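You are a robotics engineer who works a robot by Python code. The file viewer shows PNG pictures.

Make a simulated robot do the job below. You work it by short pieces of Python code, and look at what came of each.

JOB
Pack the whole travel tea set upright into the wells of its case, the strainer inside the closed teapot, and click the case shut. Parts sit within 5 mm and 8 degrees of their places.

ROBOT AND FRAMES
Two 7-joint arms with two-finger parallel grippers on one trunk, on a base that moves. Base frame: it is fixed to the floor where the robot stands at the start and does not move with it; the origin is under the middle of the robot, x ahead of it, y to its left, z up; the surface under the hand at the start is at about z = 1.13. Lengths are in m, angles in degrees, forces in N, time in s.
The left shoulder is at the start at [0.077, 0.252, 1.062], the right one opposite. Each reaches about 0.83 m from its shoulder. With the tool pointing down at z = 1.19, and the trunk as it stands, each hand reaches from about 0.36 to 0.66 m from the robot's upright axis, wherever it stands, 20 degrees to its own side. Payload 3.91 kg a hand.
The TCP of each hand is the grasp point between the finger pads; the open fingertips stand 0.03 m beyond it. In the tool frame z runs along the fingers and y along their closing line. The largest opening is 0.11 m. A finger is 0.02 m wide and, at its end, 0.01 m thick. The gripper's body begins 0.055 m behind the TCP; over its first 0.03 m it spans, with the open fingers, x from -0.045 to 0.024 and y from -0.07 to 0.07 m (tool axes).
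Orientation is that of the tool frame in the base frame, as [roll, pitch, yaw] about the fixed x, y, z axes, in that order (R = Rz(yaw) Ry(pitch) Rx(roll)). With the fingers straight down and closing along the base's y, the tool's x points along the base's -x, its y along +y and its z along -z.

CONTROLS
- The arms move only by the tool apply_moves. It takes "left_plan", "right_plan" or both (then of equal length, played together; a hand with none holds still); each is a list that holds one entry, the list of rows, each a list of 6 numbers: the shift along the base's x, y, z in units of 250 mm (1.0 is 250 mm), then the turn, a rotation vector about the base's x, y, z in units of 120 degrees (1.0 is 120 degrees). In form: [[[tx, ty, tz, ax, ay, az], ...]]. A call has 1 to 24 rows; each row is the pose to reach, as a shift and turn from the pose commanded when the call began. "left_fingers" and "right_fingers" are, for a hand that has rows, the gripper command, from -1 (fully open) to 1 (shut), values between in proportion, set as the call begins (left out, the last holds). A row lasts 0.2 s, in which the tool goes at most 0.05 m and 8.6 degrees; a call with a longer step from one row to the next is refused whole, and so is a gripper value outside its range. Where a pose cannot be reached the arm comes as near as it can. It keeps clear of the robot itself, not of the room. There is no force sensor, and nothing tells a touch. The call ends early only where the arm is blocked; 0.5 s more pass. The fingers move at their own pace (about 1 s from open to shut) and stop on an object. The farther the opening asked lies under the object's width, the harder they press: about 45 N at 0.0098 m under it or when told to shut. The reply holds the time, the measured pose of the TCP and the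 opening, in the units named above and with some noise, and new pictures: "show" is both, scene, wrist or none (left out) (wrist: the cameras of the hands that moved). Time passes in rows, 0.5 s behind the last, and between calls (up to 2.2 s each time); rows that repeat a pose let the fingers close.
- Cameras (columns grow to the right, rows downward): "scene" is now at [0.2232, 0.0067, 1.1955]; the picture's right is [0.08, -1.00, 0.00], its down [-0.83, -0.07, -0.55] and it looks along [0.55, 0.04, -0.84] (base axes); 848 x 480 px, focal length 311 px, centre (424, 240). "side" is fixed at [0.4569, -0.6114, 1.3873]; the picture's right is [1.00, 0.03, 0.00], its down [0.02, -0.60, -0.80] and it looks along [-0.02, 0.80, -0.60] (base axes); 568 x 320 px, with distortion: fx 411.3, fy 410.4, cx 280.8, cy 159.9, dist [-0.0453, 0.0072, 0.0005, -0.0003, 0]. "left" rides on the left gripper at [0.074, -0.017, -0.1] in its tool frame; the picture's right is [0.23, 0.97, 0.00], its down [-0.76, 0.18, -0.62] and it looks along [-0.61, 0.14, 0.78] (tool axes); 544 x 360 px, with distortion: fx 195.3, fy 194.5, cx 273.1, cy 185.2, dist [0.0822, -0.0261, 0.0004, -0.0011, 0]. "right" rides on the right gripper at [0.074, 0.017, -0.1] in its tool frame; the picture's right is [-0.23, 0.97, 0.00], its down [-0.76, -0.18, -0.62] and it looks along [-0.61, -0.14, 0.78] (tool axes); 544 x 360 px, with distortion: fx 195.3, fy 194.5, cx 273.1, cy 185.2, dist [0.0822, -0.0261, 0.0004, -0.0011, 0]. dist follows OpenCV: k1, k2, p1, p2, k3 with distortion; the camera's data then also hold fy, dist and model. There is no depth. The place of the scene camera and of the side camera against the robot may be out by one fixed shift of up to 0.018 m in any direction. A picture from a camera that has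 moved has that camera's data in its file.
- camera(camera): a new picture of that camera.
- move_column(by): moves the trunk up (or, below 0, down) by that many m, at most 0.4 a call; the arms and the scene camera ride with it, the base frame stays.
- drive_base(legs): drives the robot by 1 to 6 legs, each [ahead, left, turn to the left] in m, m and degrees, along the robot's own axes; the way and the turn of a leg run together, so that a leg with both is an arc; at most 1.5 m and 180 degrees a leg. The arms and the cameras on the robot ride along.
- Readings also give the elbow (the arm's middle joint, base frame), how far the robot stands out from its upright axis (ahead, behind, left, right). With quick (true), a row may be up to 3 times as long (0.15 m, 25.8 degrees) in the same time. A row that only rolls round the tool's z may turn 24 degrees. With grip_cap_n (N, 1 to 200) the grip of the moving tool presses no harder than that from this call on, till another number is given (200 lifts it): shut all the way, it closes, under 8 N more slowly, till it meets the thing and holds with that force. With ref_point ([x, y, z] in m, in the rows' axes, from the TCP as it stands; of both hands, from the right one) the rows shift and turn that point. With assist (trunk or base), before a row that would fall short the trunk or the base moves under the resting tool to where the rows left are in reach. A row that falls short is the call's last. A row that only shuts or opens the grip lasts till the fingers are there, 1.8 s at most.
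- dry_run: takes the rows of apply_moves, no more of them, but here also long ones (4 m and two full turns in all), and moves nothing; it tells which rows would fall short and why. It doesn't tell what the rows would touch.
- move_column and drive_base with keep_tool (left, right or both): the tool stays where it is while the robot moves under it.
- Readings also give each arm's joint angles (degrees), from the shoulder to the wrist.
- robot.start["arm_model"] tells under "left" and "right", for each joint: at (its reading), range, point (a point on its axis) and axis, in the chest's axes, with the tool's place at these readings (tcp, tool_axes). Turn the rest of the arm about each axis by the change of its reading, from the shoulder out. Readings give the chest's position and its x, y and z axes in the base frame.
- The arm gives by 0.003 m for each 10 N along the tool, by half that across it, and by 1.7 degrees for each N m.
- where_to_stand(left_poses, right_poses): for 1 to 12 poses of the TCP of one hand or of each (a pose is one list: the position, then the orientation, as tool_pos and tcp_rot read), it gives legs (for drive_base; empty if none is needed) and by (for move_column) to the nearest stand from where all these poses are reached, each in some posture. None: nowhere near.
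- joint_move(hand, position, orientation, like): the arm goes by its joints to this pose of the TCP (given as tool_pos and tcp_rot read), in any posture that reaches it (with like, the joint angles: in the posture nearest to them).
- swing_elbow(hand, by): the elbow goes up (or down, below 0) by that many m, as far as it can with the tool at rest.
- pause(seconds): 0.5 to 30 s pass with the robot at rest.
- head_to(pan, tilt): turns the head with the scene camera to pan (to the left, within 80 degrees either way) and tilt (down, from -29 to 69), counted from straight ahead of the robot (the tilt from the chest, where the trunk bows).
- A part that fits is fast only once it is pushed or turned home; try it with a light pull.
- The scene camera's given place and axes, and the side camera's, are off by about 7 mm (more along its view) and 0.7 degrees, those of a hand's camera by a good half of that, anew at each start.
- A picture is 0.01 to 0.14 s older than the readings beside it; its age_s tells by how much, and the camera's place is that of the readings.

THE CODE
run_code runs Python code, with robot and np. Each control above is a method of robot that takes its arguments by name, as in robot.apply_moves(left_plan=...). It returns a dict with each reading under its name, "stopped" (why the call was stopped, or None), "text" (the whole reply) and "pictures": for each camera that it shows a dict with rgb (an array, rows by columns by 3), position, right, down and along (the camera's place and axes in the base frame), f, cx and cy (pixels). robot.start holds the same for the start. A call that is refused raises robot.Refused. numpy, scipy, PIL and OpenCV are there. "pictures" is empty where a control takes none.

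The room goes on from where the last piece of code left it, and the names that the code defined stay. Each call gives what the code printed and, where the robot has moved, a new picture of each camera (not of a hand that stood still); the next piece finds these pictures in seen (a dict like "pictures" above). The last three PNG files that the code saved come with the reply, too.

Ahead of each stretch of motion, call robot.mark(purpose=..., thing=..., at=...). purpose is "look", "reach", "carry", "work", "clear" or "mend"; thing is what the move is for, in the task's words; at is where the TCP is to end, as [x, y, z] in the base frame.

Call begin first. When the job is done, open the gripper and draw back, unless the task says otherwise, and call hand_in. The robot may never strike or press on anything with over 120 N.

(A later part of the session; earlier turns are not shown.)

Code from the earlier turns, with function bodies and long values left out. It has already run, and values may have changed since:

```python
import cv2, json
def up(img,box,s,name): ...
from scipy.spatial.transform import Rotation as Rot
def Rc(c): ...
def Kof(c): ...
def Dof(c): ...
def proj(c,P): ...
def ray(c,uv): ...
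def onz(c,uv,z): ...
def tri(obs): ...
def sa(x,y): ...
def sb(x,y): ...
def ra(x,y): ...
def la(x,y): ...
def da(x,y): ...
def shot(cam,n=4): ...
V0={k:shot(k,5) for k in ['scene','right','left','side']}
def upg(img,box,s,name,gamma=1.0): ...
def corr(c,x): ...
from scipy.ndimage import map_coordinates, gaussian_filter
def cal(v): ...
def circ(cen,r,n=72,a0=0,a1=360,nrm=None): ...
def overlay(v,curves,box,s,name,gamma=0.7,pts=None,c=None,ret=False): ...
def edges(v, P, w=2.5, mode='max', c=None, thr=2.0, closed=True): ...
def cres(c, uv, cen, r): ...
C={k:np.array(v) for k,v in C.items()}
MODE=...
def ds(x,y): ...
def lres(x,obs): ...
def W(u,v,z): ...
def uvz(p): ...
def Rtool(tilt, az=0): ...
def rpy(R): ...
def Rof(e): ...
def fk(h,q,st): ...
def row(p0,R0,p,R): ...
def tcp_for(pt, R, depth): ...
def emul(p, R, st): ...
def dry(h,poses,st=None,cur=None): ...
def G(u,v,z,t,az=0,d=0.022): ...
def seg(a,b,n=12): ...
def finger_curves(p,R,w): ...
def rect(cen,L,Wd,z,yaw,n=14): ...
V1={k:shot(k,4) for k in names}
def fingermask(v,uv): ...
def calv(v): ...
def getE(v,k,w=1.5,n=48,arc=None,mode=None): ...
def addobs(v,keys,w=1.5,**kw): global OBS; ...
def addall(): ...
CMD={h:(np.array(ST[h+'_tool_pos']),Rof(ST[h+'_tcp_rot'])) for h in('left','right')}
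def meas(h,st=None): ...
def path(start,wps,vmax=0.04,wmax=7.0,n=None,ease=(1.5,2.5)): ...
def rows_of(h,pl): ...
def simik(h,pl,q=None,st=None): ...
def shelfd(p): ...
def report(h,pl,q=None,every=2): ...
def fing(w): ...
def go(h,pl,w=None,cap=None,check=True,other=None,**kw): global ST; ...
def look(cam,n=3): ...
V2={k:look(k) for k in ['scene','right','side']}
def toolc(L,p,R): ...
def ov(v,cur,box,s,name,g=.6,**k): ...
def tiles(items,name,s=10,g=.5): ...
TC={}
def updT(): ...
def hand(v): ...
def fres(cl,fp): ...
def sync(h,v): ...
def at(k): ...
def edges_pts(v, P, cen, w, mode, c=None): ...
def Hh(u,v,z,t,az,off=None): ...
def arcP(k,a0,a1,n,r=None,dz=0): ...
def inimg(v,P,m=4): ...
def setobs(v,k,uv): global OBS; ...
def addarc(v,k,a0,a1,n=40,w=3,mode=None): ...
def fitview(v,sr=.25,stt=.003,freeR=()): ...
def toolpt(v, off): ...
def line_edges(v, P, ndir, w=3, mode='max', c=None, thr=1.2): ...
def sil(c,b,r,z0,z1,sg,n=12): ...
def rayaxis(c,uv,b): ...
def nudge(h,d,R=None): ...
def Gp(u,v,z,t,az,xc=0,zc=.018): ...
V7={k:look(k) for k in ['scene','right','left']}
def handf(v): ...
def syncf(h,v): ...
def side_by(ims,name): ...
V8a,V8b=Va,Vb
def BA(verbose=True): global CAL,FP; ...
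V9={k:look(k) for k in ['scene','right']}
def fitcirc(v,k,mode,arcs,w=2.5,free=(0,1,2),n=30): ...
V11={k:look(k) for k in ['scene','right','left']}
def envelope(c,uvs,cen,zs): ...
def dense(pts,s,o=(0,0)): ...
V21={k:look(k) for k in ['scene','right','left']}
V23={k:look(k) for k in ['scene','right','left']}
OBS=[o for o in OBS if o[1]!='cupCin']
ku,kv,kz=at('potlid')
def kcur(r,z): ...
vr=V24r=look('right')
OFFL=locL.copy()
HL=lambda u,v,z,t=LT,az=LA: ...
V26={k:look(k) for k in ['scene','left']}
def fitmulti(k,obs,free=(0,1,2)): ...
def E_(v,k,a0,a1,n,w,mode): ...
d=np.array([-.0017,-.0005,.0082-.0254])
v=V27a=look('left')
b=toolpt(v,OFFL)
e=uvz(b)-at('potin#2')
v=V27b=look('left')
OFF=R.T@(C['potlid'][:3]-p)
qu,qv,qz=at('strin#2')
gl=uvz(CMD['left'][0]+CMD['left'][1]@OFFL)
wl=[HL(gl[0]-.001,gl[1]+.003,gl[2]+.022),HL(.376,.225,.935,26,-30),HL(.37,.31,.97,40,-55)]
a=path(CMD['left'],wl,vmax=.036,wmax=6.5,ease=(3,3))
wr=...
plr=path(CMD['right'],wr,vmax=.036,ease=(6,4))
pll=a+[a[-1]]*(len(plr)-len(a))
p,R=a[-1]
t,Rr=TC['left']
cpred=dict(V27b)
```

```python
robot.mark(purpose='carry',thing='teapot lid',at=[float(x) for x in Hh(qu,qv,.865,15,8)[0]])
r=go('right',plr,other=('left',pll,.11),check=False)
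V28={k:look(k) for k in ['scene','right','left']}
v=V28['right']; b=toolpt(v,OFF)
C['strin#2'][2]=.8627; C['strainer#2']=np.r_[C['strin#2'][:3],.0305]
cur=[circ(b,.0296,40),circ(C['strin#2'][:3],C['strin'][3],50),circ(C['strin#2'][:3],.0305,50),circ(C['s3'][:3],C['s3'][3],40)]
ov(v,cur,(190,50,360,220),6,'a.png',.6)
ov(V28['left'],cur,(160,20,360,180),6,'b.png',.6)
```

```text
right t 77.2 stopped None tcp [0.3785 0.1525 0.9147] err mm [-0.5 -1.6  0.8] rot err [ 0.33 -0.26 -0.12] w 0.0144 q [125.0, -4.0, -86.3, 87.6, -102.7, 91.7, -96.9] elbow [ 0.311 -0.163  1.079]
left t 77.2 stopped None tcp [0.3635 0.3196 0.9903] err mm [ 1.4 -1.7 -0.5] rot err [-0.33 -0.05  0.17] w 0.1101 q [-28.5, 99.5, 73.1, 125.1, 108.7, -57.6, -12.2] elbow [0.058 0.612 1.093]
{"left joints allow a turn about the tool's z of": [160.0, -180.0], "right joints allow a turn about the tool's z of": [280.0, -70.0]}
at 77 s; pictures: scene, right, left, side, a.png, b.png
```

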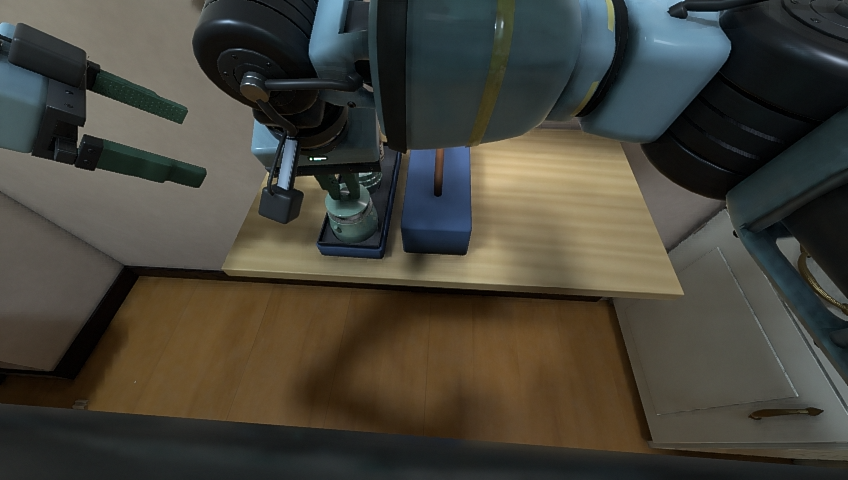

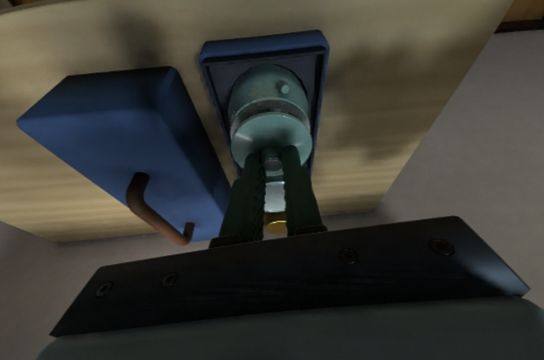

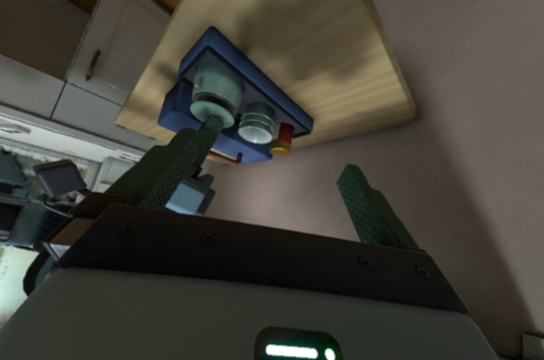

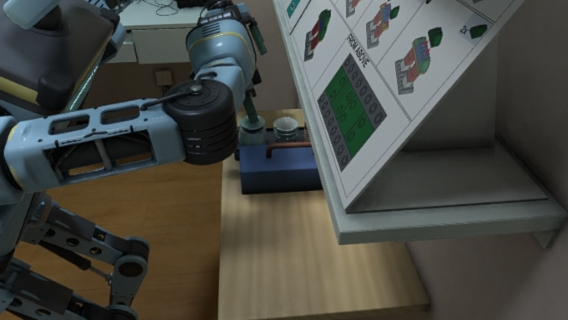

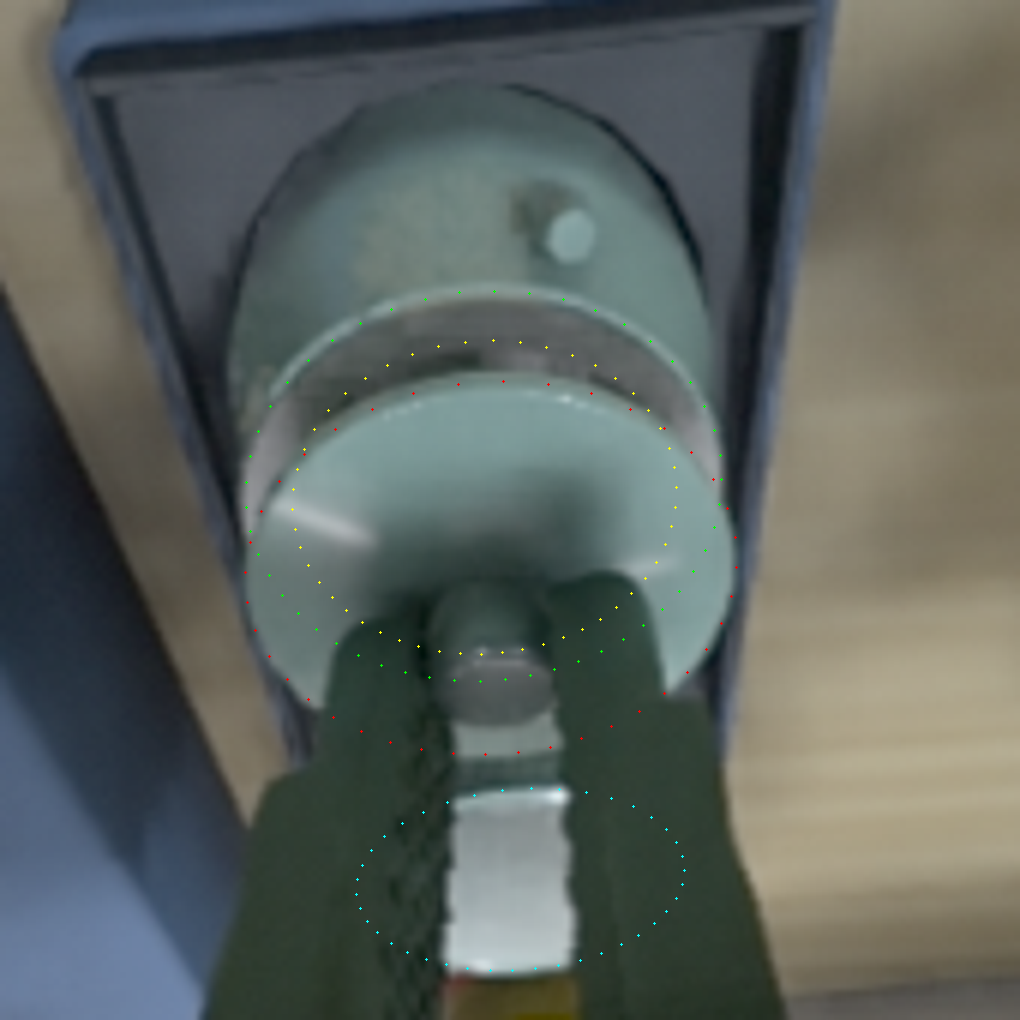

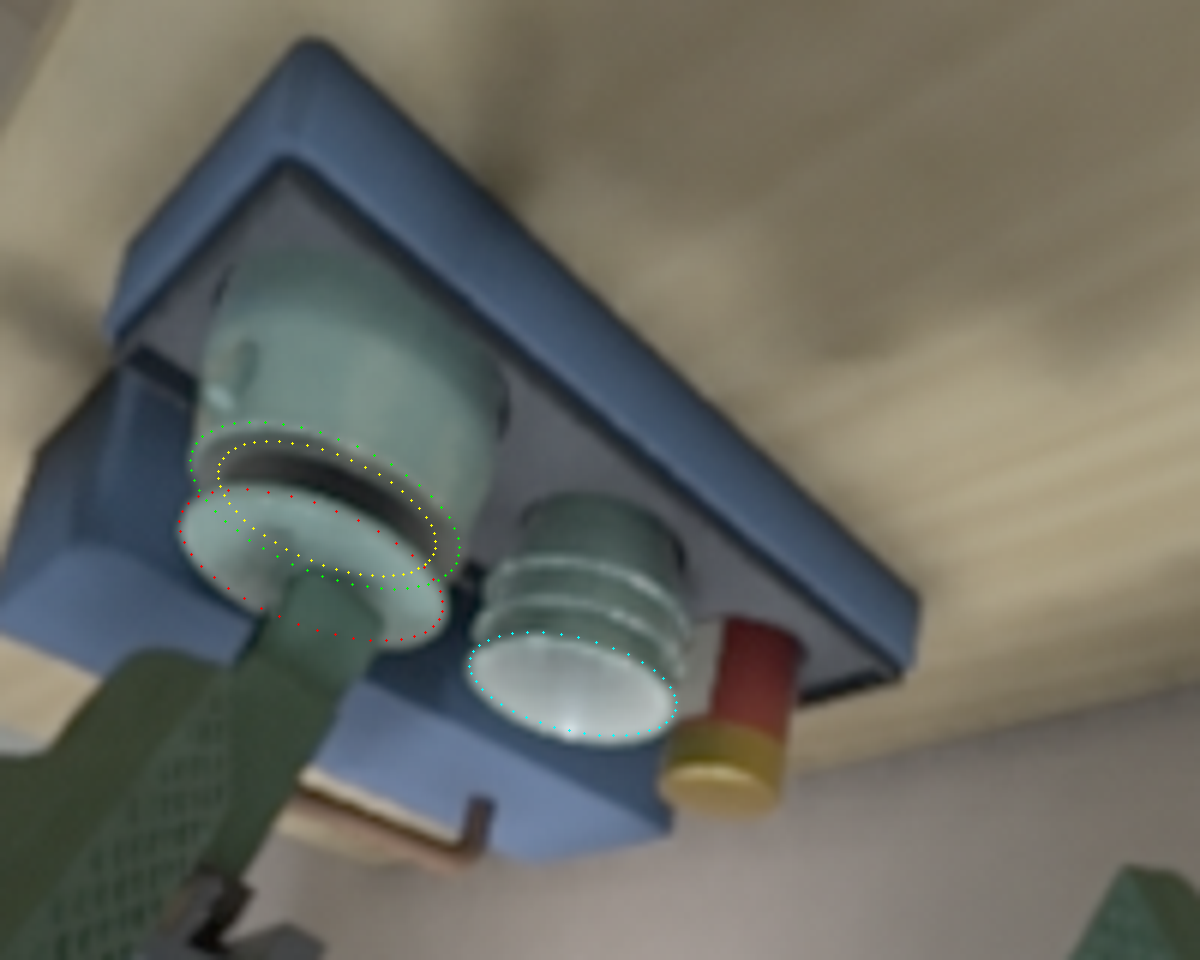

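```python
vr,vl=V28['right'],V28['left']
MODE['strainer#2']='up'
addarc(vr,'strainer',0,1,2,1)  # clears nothing; keeps view registered
OBS=[o for o in OBS if o[0] is not vr]
C['strainer#2'][3]=.0305
e1=addarc(vr,'strainer#2',150,230,20,2.0,'up')
e2=np.r_[edges_pts(vr,arcP('s3',-12,14,6),C['s3'][:3],2,'down'),edges_pts(vr,arcP('s3',168,196,6),C['s3'][:3],2,'down')]; setobs(vr,'s3',e2)
fitview(vr,.1,.0012); b=toolpt(vr,OFF); print('by right',uvz(b)-at('strin#2'))
addarc(vl,'s3',0,355,50,2.5); addarc(vl,'strin#2',70,170,20,2.5); fitview(vl,.1,.0012)
C['tmp']=np.r_[b,.0296]
e3=np.r_[edges_pts(vl,arcP('tmp',170,260,14),b,2,'down'),edges_pts(vl,arcP('tmp',-20,60,14),b,2,'down')]
print(cres(calv(vl),e3,b,.0296).round(1))
cur=[circ(b,.0296,40),circ(C['strin#2'][:3],C['strin'][3],50),circ(C['strin#2'][:3],.0305,50),circ(C['s3'][:3],C['s3'][3],40)]
ov(vr,cur,(215,85,330,180),9,'a.png',.7,pts=e1)
ov(vl,cur,(180,75,290,150),11,'b.png',.7)
```

```text
rot [ 0.01  0.01 -0.  ] shift uvz mm [-0.6  0.3  0.1] dr [] [('strainer#2', 19, 0.19), ('s3', 12, 0.18)]
by right [-0.0007  0.0004  0.0156]
rot [ 0.56  0.29 -1.25] shift uvz mm [ 4.  -4.3 -1.1] dr [] [('s3', 50, 0.29), ('strin#2', 20, 0.37)]
[ 1.9  0.8  0.3 -0.2 -0.5 -0.8 -1.  -1.2 -1.6 -1.7 -1.7 -1.7 -1.7 -1.6 -1.5 -1.3 -1.  -0.8 -0.7 -0.3  0.1  0.2]
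at 77 s; pictures: a.png, b.png
```

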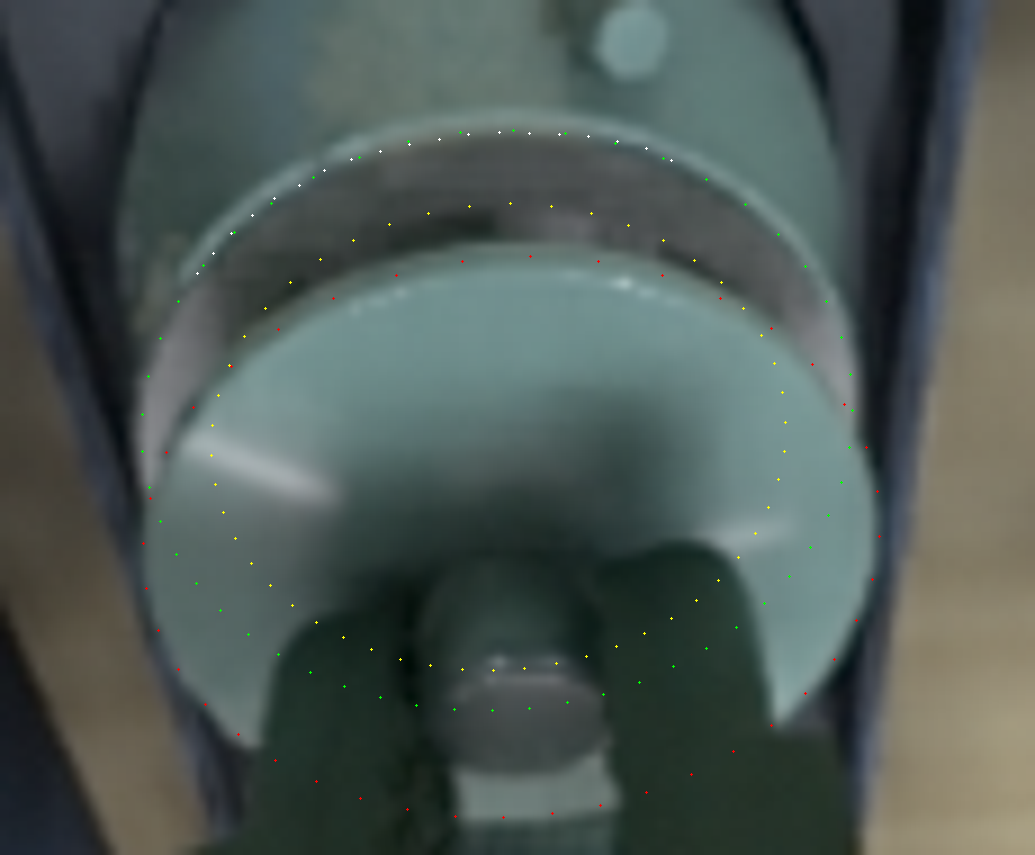

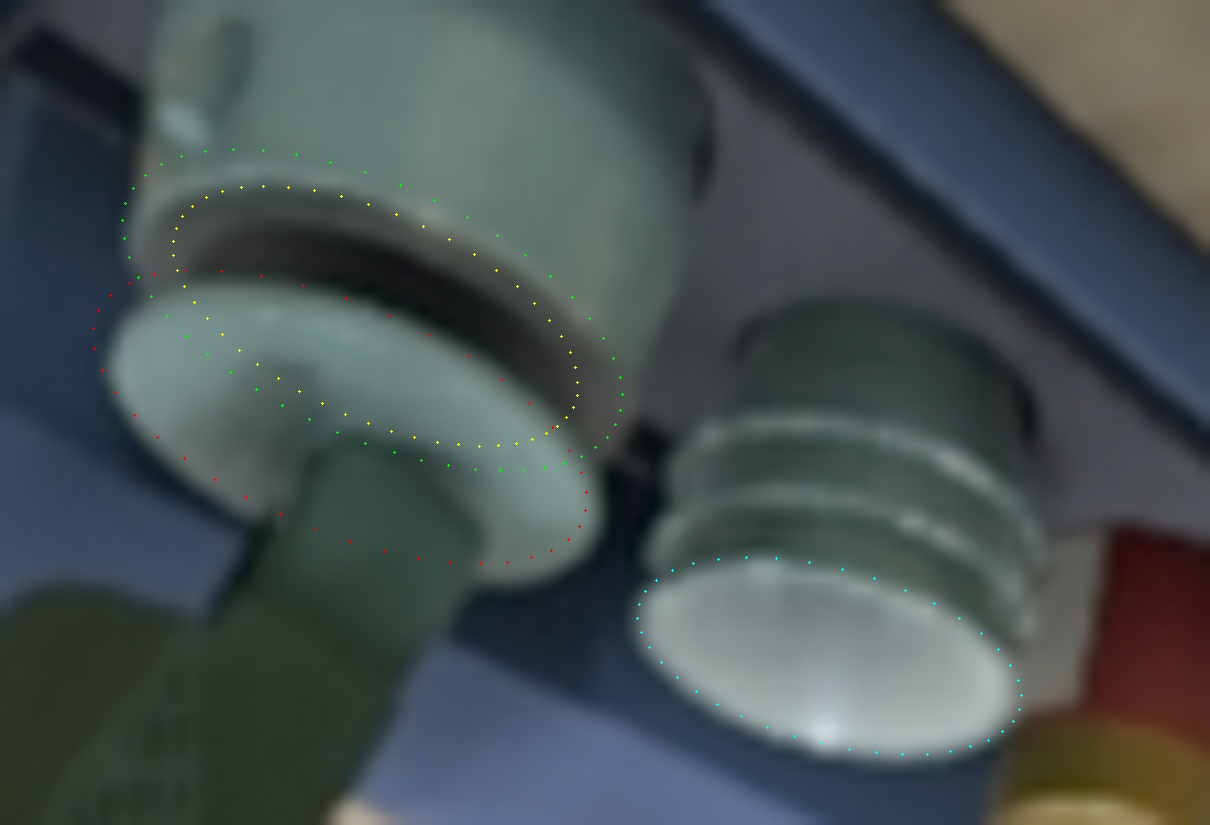

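```python
OBS=[o for o in OBS if o[0] is not vl]; vl['d']=np.zeros(6)
d=np.array([.001,-.0003,-.0133])
pl=path(CMD['right'],[nudge('right',(d[0],d[1],-.006)),nudge('right',d)],vmax=.006,ease=(1,2))
r=go('right',pl)
vr=V29a=look('right'); vr['d']=V28['right']['d'].copy(); vl=V29l=look('left')
e2=np.r_[edges_pts(vr,arcP('s3',-12,14,6),C['s3'][:3],3,'down'),edges_pts(vr,arcP('s3',168,196,6),C['s3'][:3],3,'down')]; setobs(vr,'s3',e2); fitview(vr,.1,.001)
b=toolpt(vr,OFF); print(uvz(b)-at('strin#2'))
upg(vr['flt'],(215,75,330,185),9,'a.png',.7); upg(vl['flt'],(180,60,290,150),11,'b.png',.7)
```

```text
right t 78.2 stopped None tcp [0.3809 0.1532 0.9026] err mm [ 0.9 -0.6  2. ] rot err [ 0.33 -0.26 -0.12] w 0.0144 q [124.0, -4.0, -87.3, 87.5, -103.7, 90.8, -96.7] elbow [ 0.31  -0.161  1.07 ]
{"right joints allow a turn about the tool's z of": [280.0, -70.0]}
rot [-0.01 -0.01  0.  ] shift uvz mm [ 0.6 -0.3  0.7] dr [] [('s3', 12, 0.14)]
[0.0005 0.0009 0.0027]
at 78 s; pictures: scene, right, side, a.png, b.png
```

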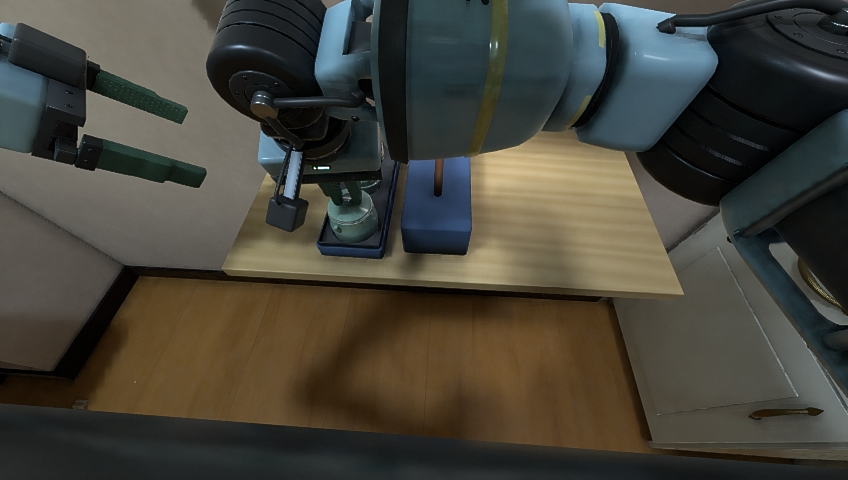

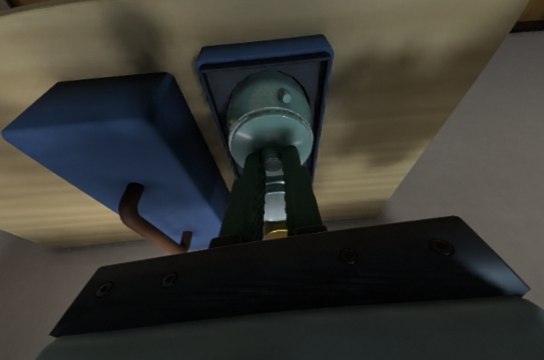

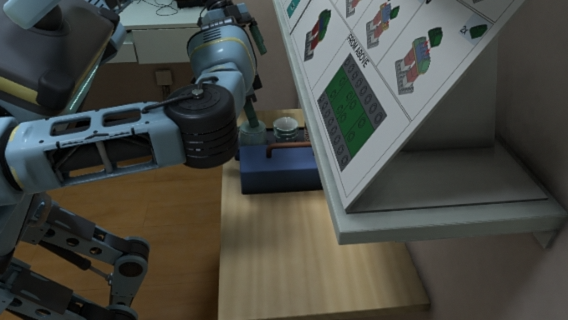

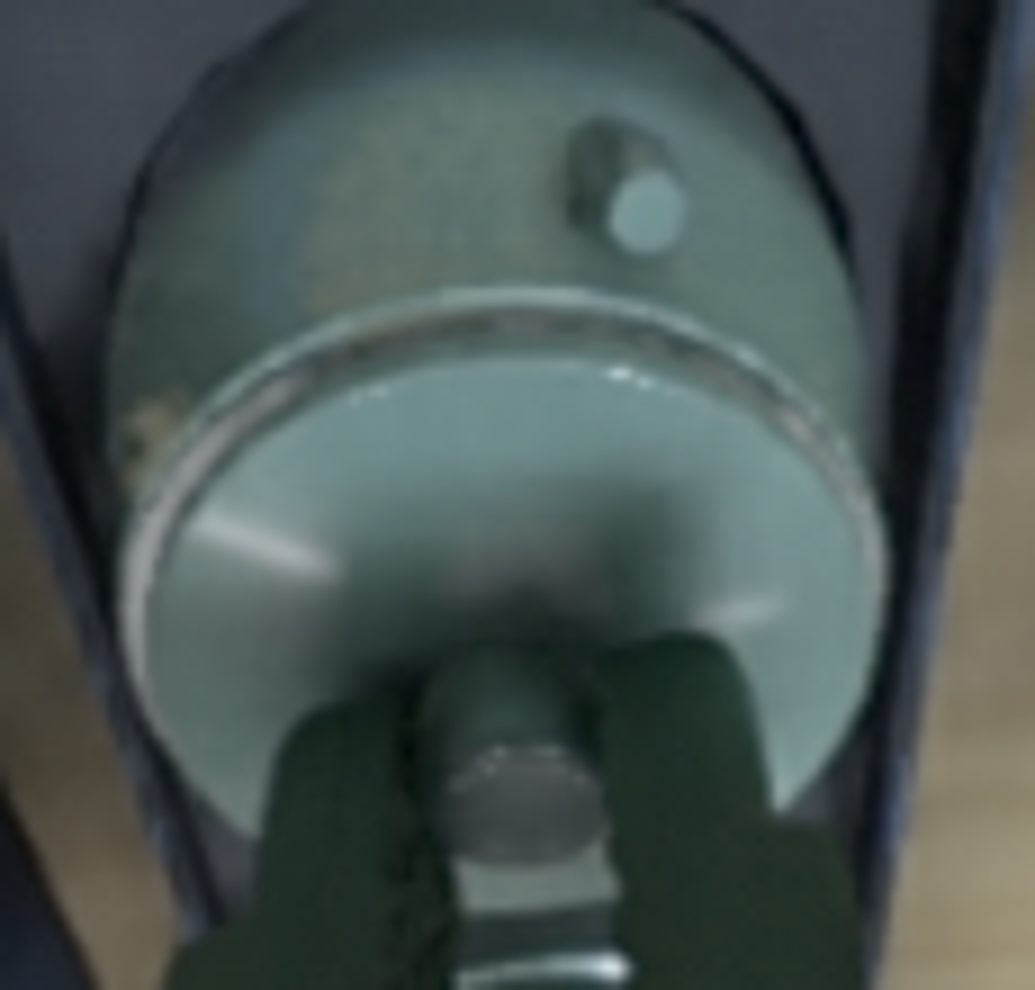

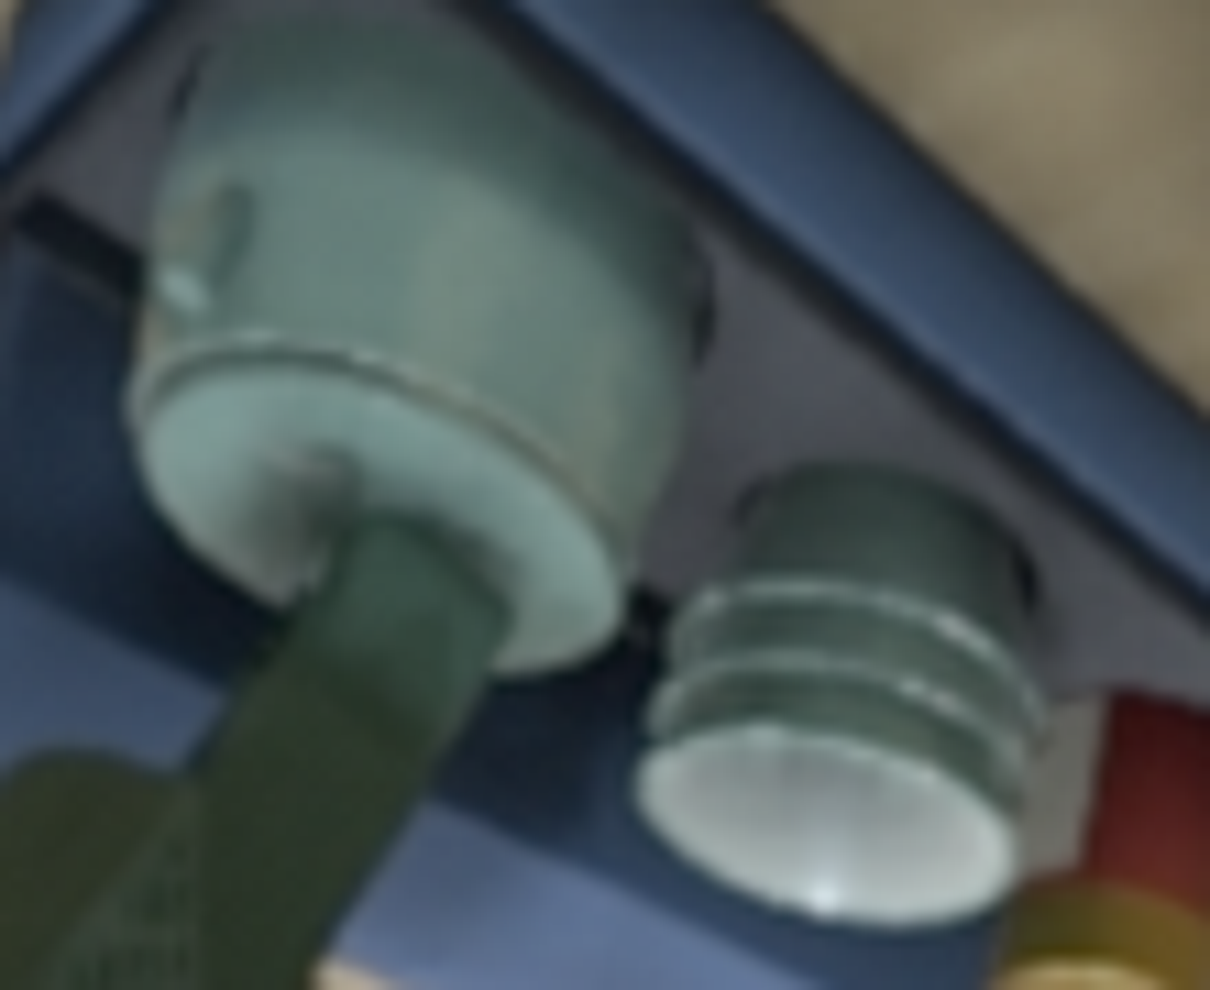

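```python
robot.mark(purpose='clear',thing='teapot lid',at=[float(x) for x in CMD['right'][0]])
r=go('right',[CMD['right']],w=.04,check=False)
V30={k:look(k) for k in ['scene','right','left','side']}
vr=V30['right']; vr['d']=V29a['d'].copy()
upg(vr['flt'],(0,20,350,260),4.2,'a.png',.55); upg(V30['left']['flt'],(140,15,330,175),7,'b.png',.6); upg(V11['scene']['flt'],(385,110,490,265),7,'c.png',.6)
```

```text
right t 79.0 stopped None tcp [0.3803 0.1536 0.9013] err mm [ 0.3 -0.2  0.7] rot err [ 0.33 -0.26 -0.12] w 0.0402 q [123.9, -4.0, -87.4, 87.6, -103.8, 90.7, -96.7] elbow [ 0.309 -0.161  1.066]
{"right joints allow a turn about the tool's z of": [280.0, -70.0]}
at 79 s; pictures: scene, right, side, a.png, b.png, c.png
```

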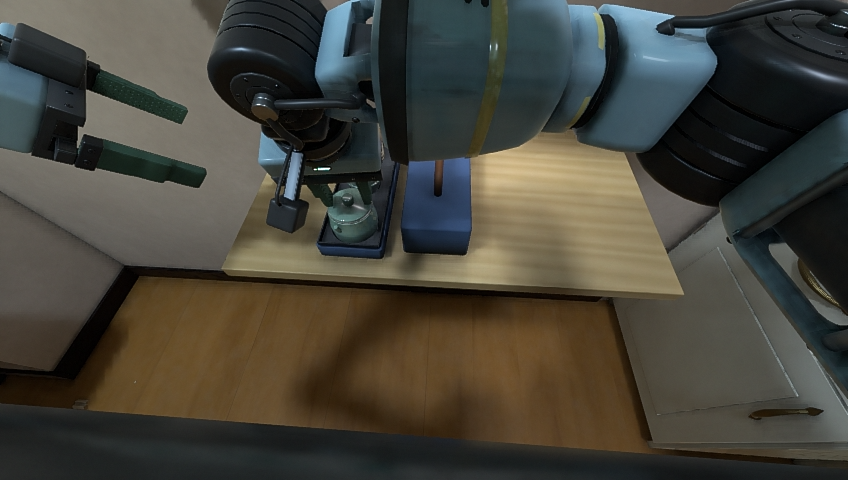

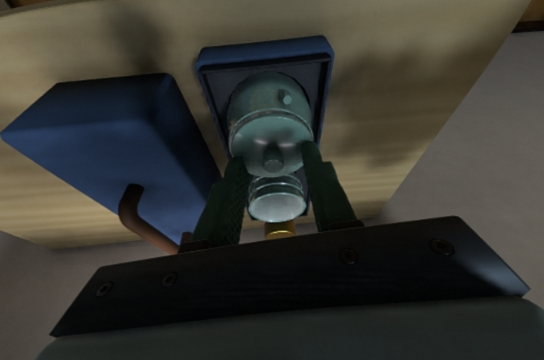

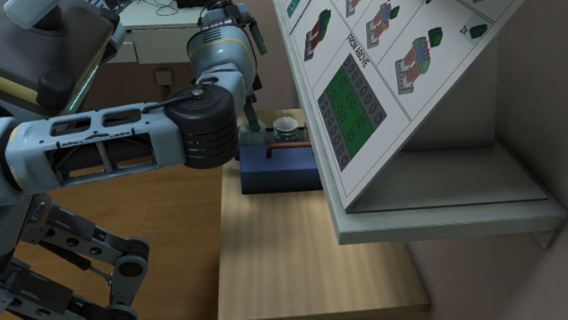

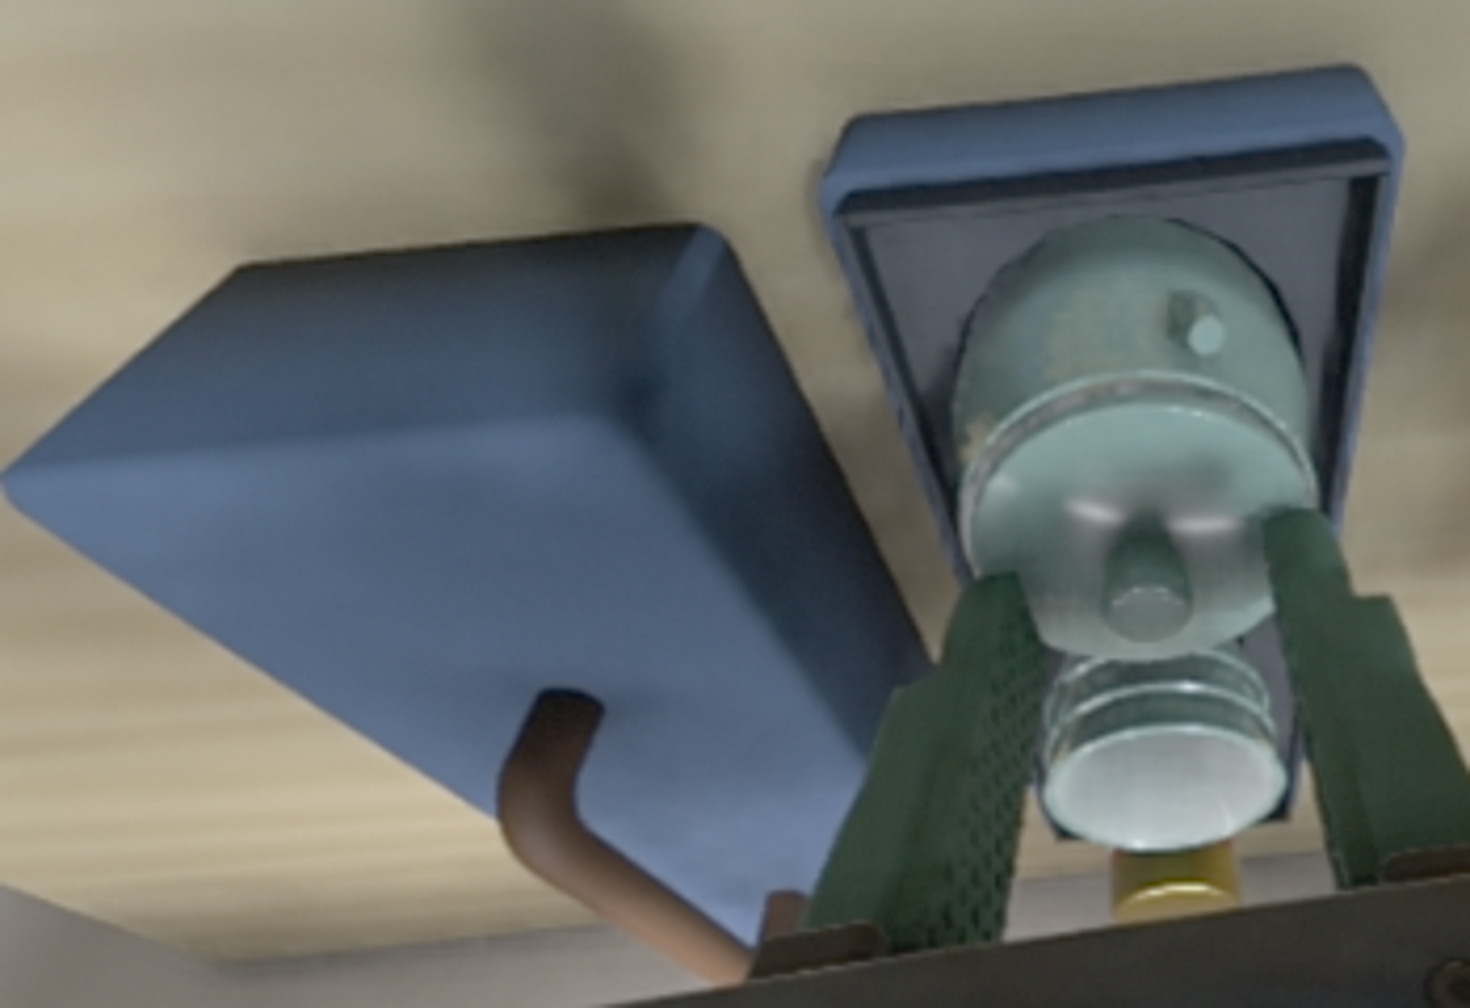

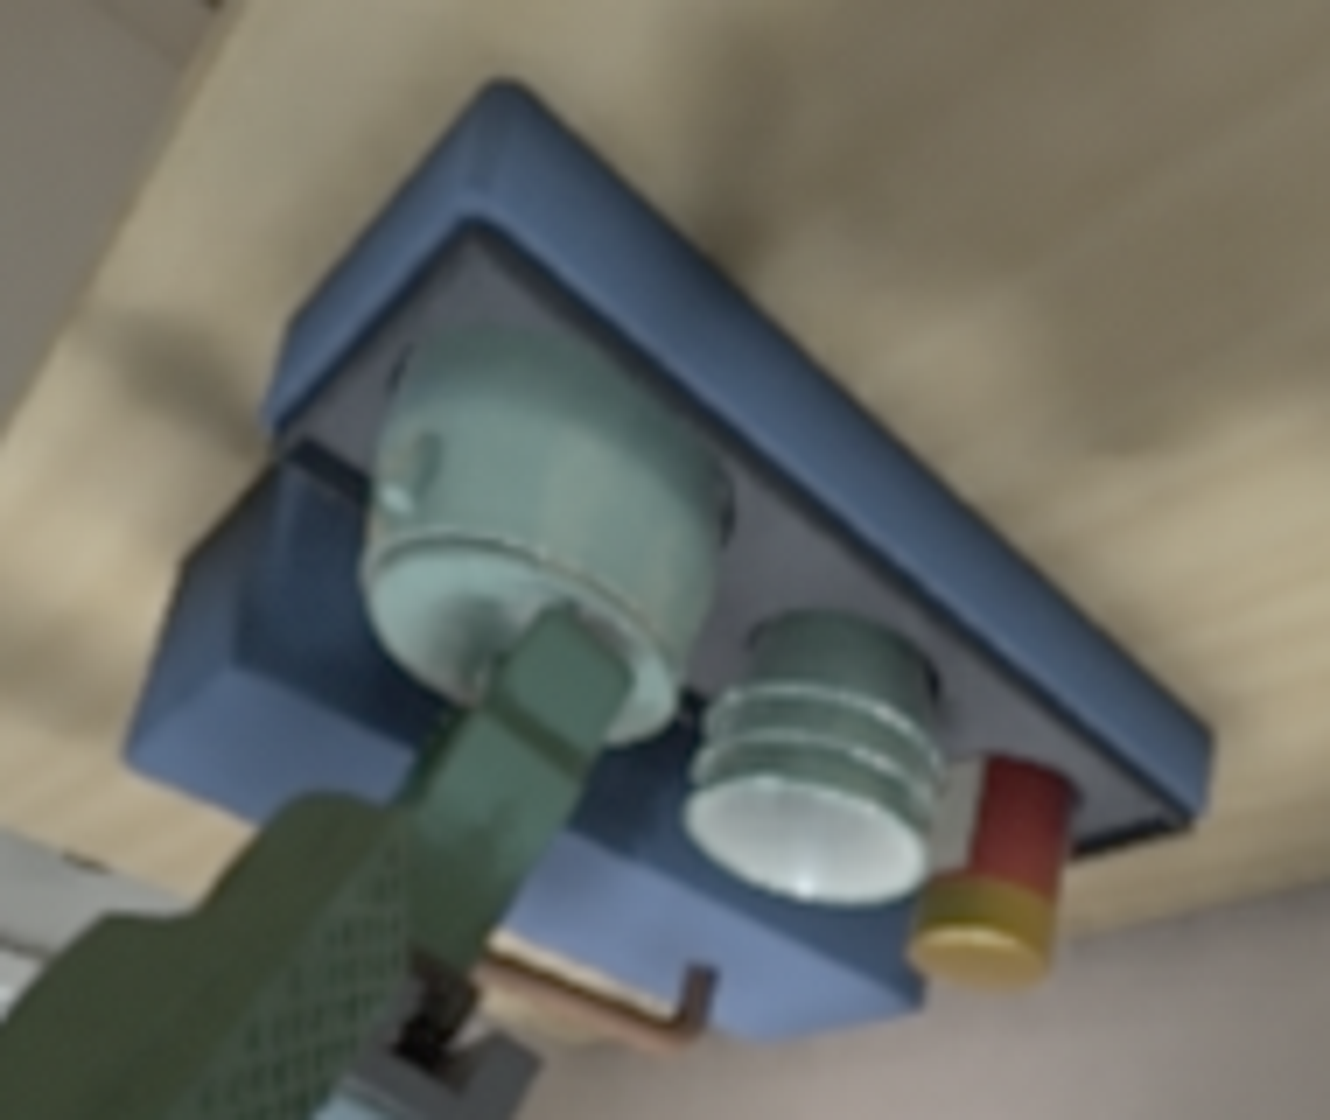

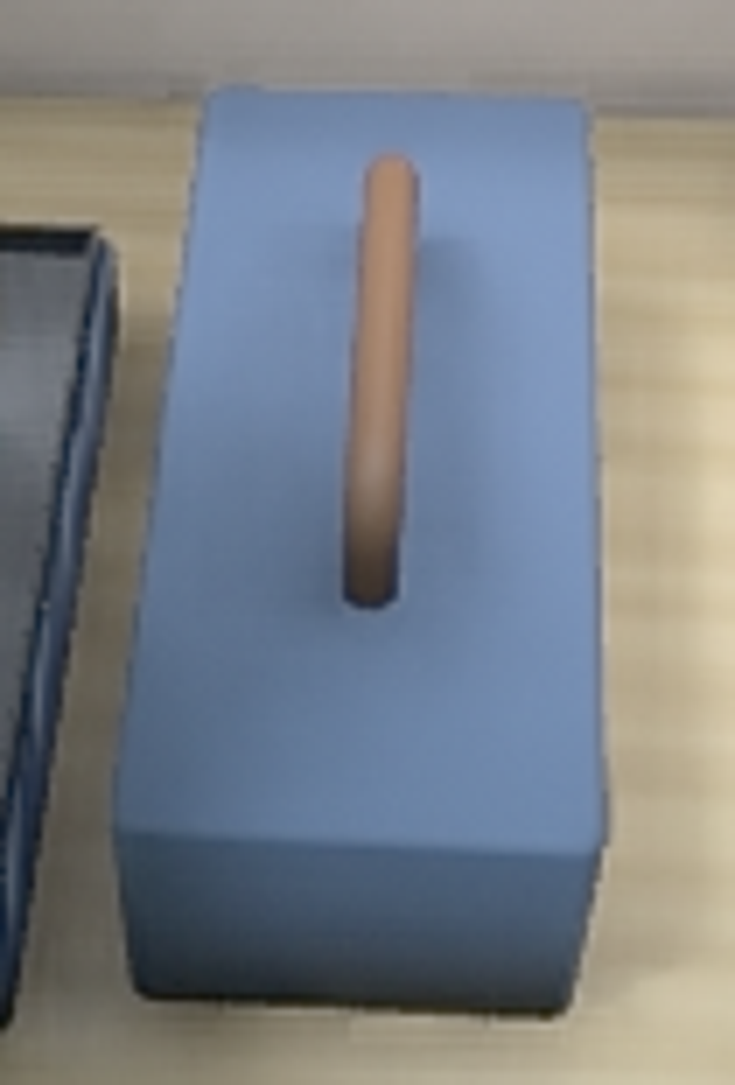

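```python
from scipy.spatial import ConvexHull
def rrect(L,Wd,rc,z,n=5):
    P=[]
    for k,(sx,sy) in enumerate(((1,1),(-1,1),(-1,-1),(1,-1))):
        for a in np.linspace(0,90,n)+90*k: P.append([sx*(L/2-rc)+rc*np.cos(np.radians(a)),sy*(Wd/2-rc)+rc*np.sin(np.radians(a)),z])
    return np.array(P)
def boxP(pose,L,Wd,H,rc):
    # pose: u,v,z of the bottom centre, yaw, pitch, roll (deg, table frame)
    P=np.r_[rrect(L,Wd,rc,0),rrect(L,Wd,rc,H)]
    R=Rot.from_euler('ZYX',[7.3+pose[3],pose[4],pose[5]],degrees=True)
    return R.apply(P)+W(*pose[:3])
def normc(c,P):
    X=(P-c['position'])@Rc(c).T; return X[:,:2]/np.maximum(X[:,2:],.005)
def undist(c,uv): return cv2.undistortPointsIter(np.array(uv,float).reshape(-1,1,2),Kof(c),Dof(c),None,None,(cv2.TERM_CRITERIA_COUNT|cv2.TERM_CRITERIA_EPS,50,1e-9)).reshape(-1,2)
def hullres(c,P,xy):
    eq=ConvexHull(normc(c,P)).equations; return (xy@eq[:,:2].T+eq[:,2]).max(1)*c['f']/np.sqrt(1+(xy**2).sum(1))
def hulledges(v,P,w=3,step=4,c=None,bg='wood'):
    c=c or calv(v); N=normc(c,P); hv=ConvexHull(N).vertices; out=[]; img=v['flt']; H,Wd=img.shape[:2]
    for i,j in zip(hv,np.roll(hv,-1)):
        ln=np.linalg.norm(N[i]-N[j])*c['f']
        if ln<8: continue
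        n=int(min(ln/step,40))+2; Q=np.linspace(P[i],P[j],n)[1:-1] if n>3 else None
        if Q is None: continue
        ok=np.linalg.norm(normc(c,Q),axis=1)<1.55
        uv=proj(c,Q); t=proj(c,Q+(P[j]-P[i])*1e-3)-uv; t/=np.linalg.norm(t,axis=1,keepdims=True)
        for a,tt,o_ in zip(uv,t,ok):
            if not(o_ and 6<a[0]<Wd-6 and 6<a[1]<H-6): continue
            nn=np.array([tt[1],-tt[0]]); ss=np.arange(-w-3,w+3.01,.1); prof=0
            for o in(-1,0,1):
                q=a+ss[:,None]*nn+o*tt
                prof=prof+np.stack([map_coordinates(img[...,k],[q[:,1]-.5,q[:,0]-.5],order=1,mode='nearest') for k in range(3)],1)/3
            g=np.gradient(gaussian_filter(prof,(5,0)),.1,axis=0)[:,0]; m=g[30:-30]; k=np.argmax(m)
            if not(0<k<len(m)-1): continue
            ins,outs=prof[30+k-25],prof[30+k+25]
            if ins[2]>ins[0]*1.15 and outs[0]>outs[2]*(1.15 if bg=='wood' else .98) and outs[0]>ins[0]+10: out.append(a+ss[30+k]*nn)
    out=np.array(out).reshape(-1,2)
    return out[fingermask(v,out)] if len(out) else out
LD=dict(L=.226,W=.095,H=.063,rc=.005); LP=np.array([.4665,.036,.799,0,0,0]); BH=.0235
BP0=np.array([.4512,.1524,.799,0,0,0]); BP=np.array([.4505,.154,.799,-.95,0,0])
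lidviews=[V0['scene'],V0['right'],V0['left'],V1['side'],V1['scene'],V1['right'],V1['left'],V2['right'],V7['right'],V8a,V11['scene'],V21['right'],V26['left'],V27b,V28['right'],V30['right'],V23['scene']]
b0views=[V0['scene'],V0['left'],V1['scene'],V1['right'],V1['left'],V11['scene'],V21['right'],V9['right']]
b1views=[V23['scene'],V23['left'],V26['left'],V27b,V28['right'],V30['right'],V30['left']]
allv=[]
for v in lidviews+b0views+b1views:
    if not any(v is q for q in allv): allv.append(v)
    v.setdefault('d',np.zeros(6))
def unpack(x):
    L,Wd,H,rc,bh,z0=x[:6]
    return (lambda:boxP([x[6],x[7],z0,x[8]*100,0,0],L,Wd,H,rc)),(lambda:boxP([x[9],x[10],z0,x[11]*100,0,0],L+x[15],Wd+x[16],bh,rc)),(lambda:boxP([x[12],x[13],z0,x[14]*100,0,0],L+x[15],Wd+x[16],bh,rc))
xb=np.r_[.226,.095,.063,.005,.0235,.799,LP[0],LP[1],0,BP0[0],BP0[1],0,BP[0],BP[1],-.0095,0,0]; NB=len(xb)
for it,w in enumerate((5,2.5,1.5)):
    Ps=[f() for f in unpack(xb)]
    ED=[(v,k,undist(v,e)) for k,vs in enumerate((lidviews,b0views,b1views)) for v in vs for e in [hulledges(v,Ps[k],w)] if len(e)>3]
    def rview(v,d,Ps):
        c=corr(cal(v),d); s_=.0006 if v['name'] in('scene','side') else .0012
        return np.concatenate([hullres(c,Ps[k],xy)/.9 for vv,k,xy in ED if vv is v]+[cres(c,uv,C[k][:3],C[k][3])/.7 for vv,k,uv in OBS if vv is v]+[d[:3]/np.radians(.1),d[3:]/s_])
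    for gn in range(4):
        N=NB+6*len(allv); H=np.zeros((N,N)); g=np.zeros(N)
        Ps=[f() for f in unpack(xb)]; dPs=[[f() for f in unpack(xb+1e-5*e)] for e in np.eye(NB)]
        for i,v in enumerate(allv):
            r0=rview(v,v['d'],Ps); J=np.stack([(rview(v,v['d'],dp)-r0)/1e-5 for dp in dPs]+[(rview(v,v['d']+1e-5*e,Ps)-r0)/1e-5 for e in np.eye(6)],1)
            wt=1/(1+(r0/.6)**2); wt[-6:]=1; idx=np.r_[:NB,NB+6*i:NB+6*i+6]; H[np.ix_(idx,idx)]+=J.T@(J*wt[:,None]); g[idx]+=J.T@(wt*r0)
        H[np.arange(NB),np.arange(NB)]+=1/.01**2; H[3,3]+=1/.001**2; g[3]+=(xb[3]-.005)/.001**2
        dx=-np.linalg.solve(H,g); xb=xb+dx[:NB]
        for i,v in enumerate(allv): v['d']=v['d']+dx[NB+6*i:NB+6*i+6]
print(xb,np.sqrt(np.diag(np.linalg.inv(H)))[:NB]*1000)
Ps=[f() for f in unpack(xb)]
print([(v['name'][:2],k,len(xy),round(float(np.median(abs(hullres(calv(v),Ps[k],xy)))),2)) for v,k,xy in ED])
def boxcur(P):
    return np.concatenate([seg(P[i],P[(i+1)%20+20*(i//20)],14 if i%5==4 else 2) for i in range(40)])
ov(V30['right'],[boxcur(Ps[0]),boxcur(Ps[2])],(0,20,350,260),4.2,'a.png',.55); ov(V30['left'],[boxcur(Ps[0]),boxcur(Ps[2])],(140,15,330,175),7,'b.png',.6)
```

```text
[ 0.2233  0.0938  0.0601  0.0051  0.024   0.8005  0.4639  0.036   0.0008  0.4524  0.1524  0.0001  0.4514  0.1543 -0.0094  0.002  -0.0005] [0.4799 0.2046 0.3703 0.4093 0.5568 0.2858 0.2411 0.0944 0.6213 0.2901 0.0998 0.8037 0.3218 0.1297 0.8336 0.692  0.2721]
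[('sc', 0, 75, 0.19), ('ri', 0, 37, 0.08), ('le', 0, 73, 0.09), ('si', 0, 19, 0.07), ('sc', 0, 56, 0.11), ('ri', 0, 47, 0.19), ('le', 0, 32, 0.08), ('ri', 0, 7, 0.34), ('ri', 0, 19, 0.08), ('ri', 0, 11, 0.3), ('sc', 0, 59, 0.1), ('ri', 0, 42, 0.18), ('le', 0, 50, 0.1), ('le', 0, 52, 0.05), ('ri', 0, 61, 0.06), ('ri', 0, 56, 0.07), ('sc', 0, 61, 0.11), ('sc', 1, 72, 0.18), ('le', 1, 78, 0.23), ('sc', 1, 80, 0.14), ('ri', 1, 33, 0.15), ('le', 1, 40, 0.09), ('sc', 1, 72, 0.18), ('ri', 1, 48, 0.2), ('ri', 1, 41, 0.09), ('sc', 2, 60, 0.19), ('le', 2, 31, 0.16), ('le', 2, 68, 0.13), ('le', 2, 79, 0.1), ('ri', 2, 63, 0.14), ('ri', 2, 60, 0.09), ('le', 2, 51, 0.07)]
at 79 s; pictures: a.png, b.png
```

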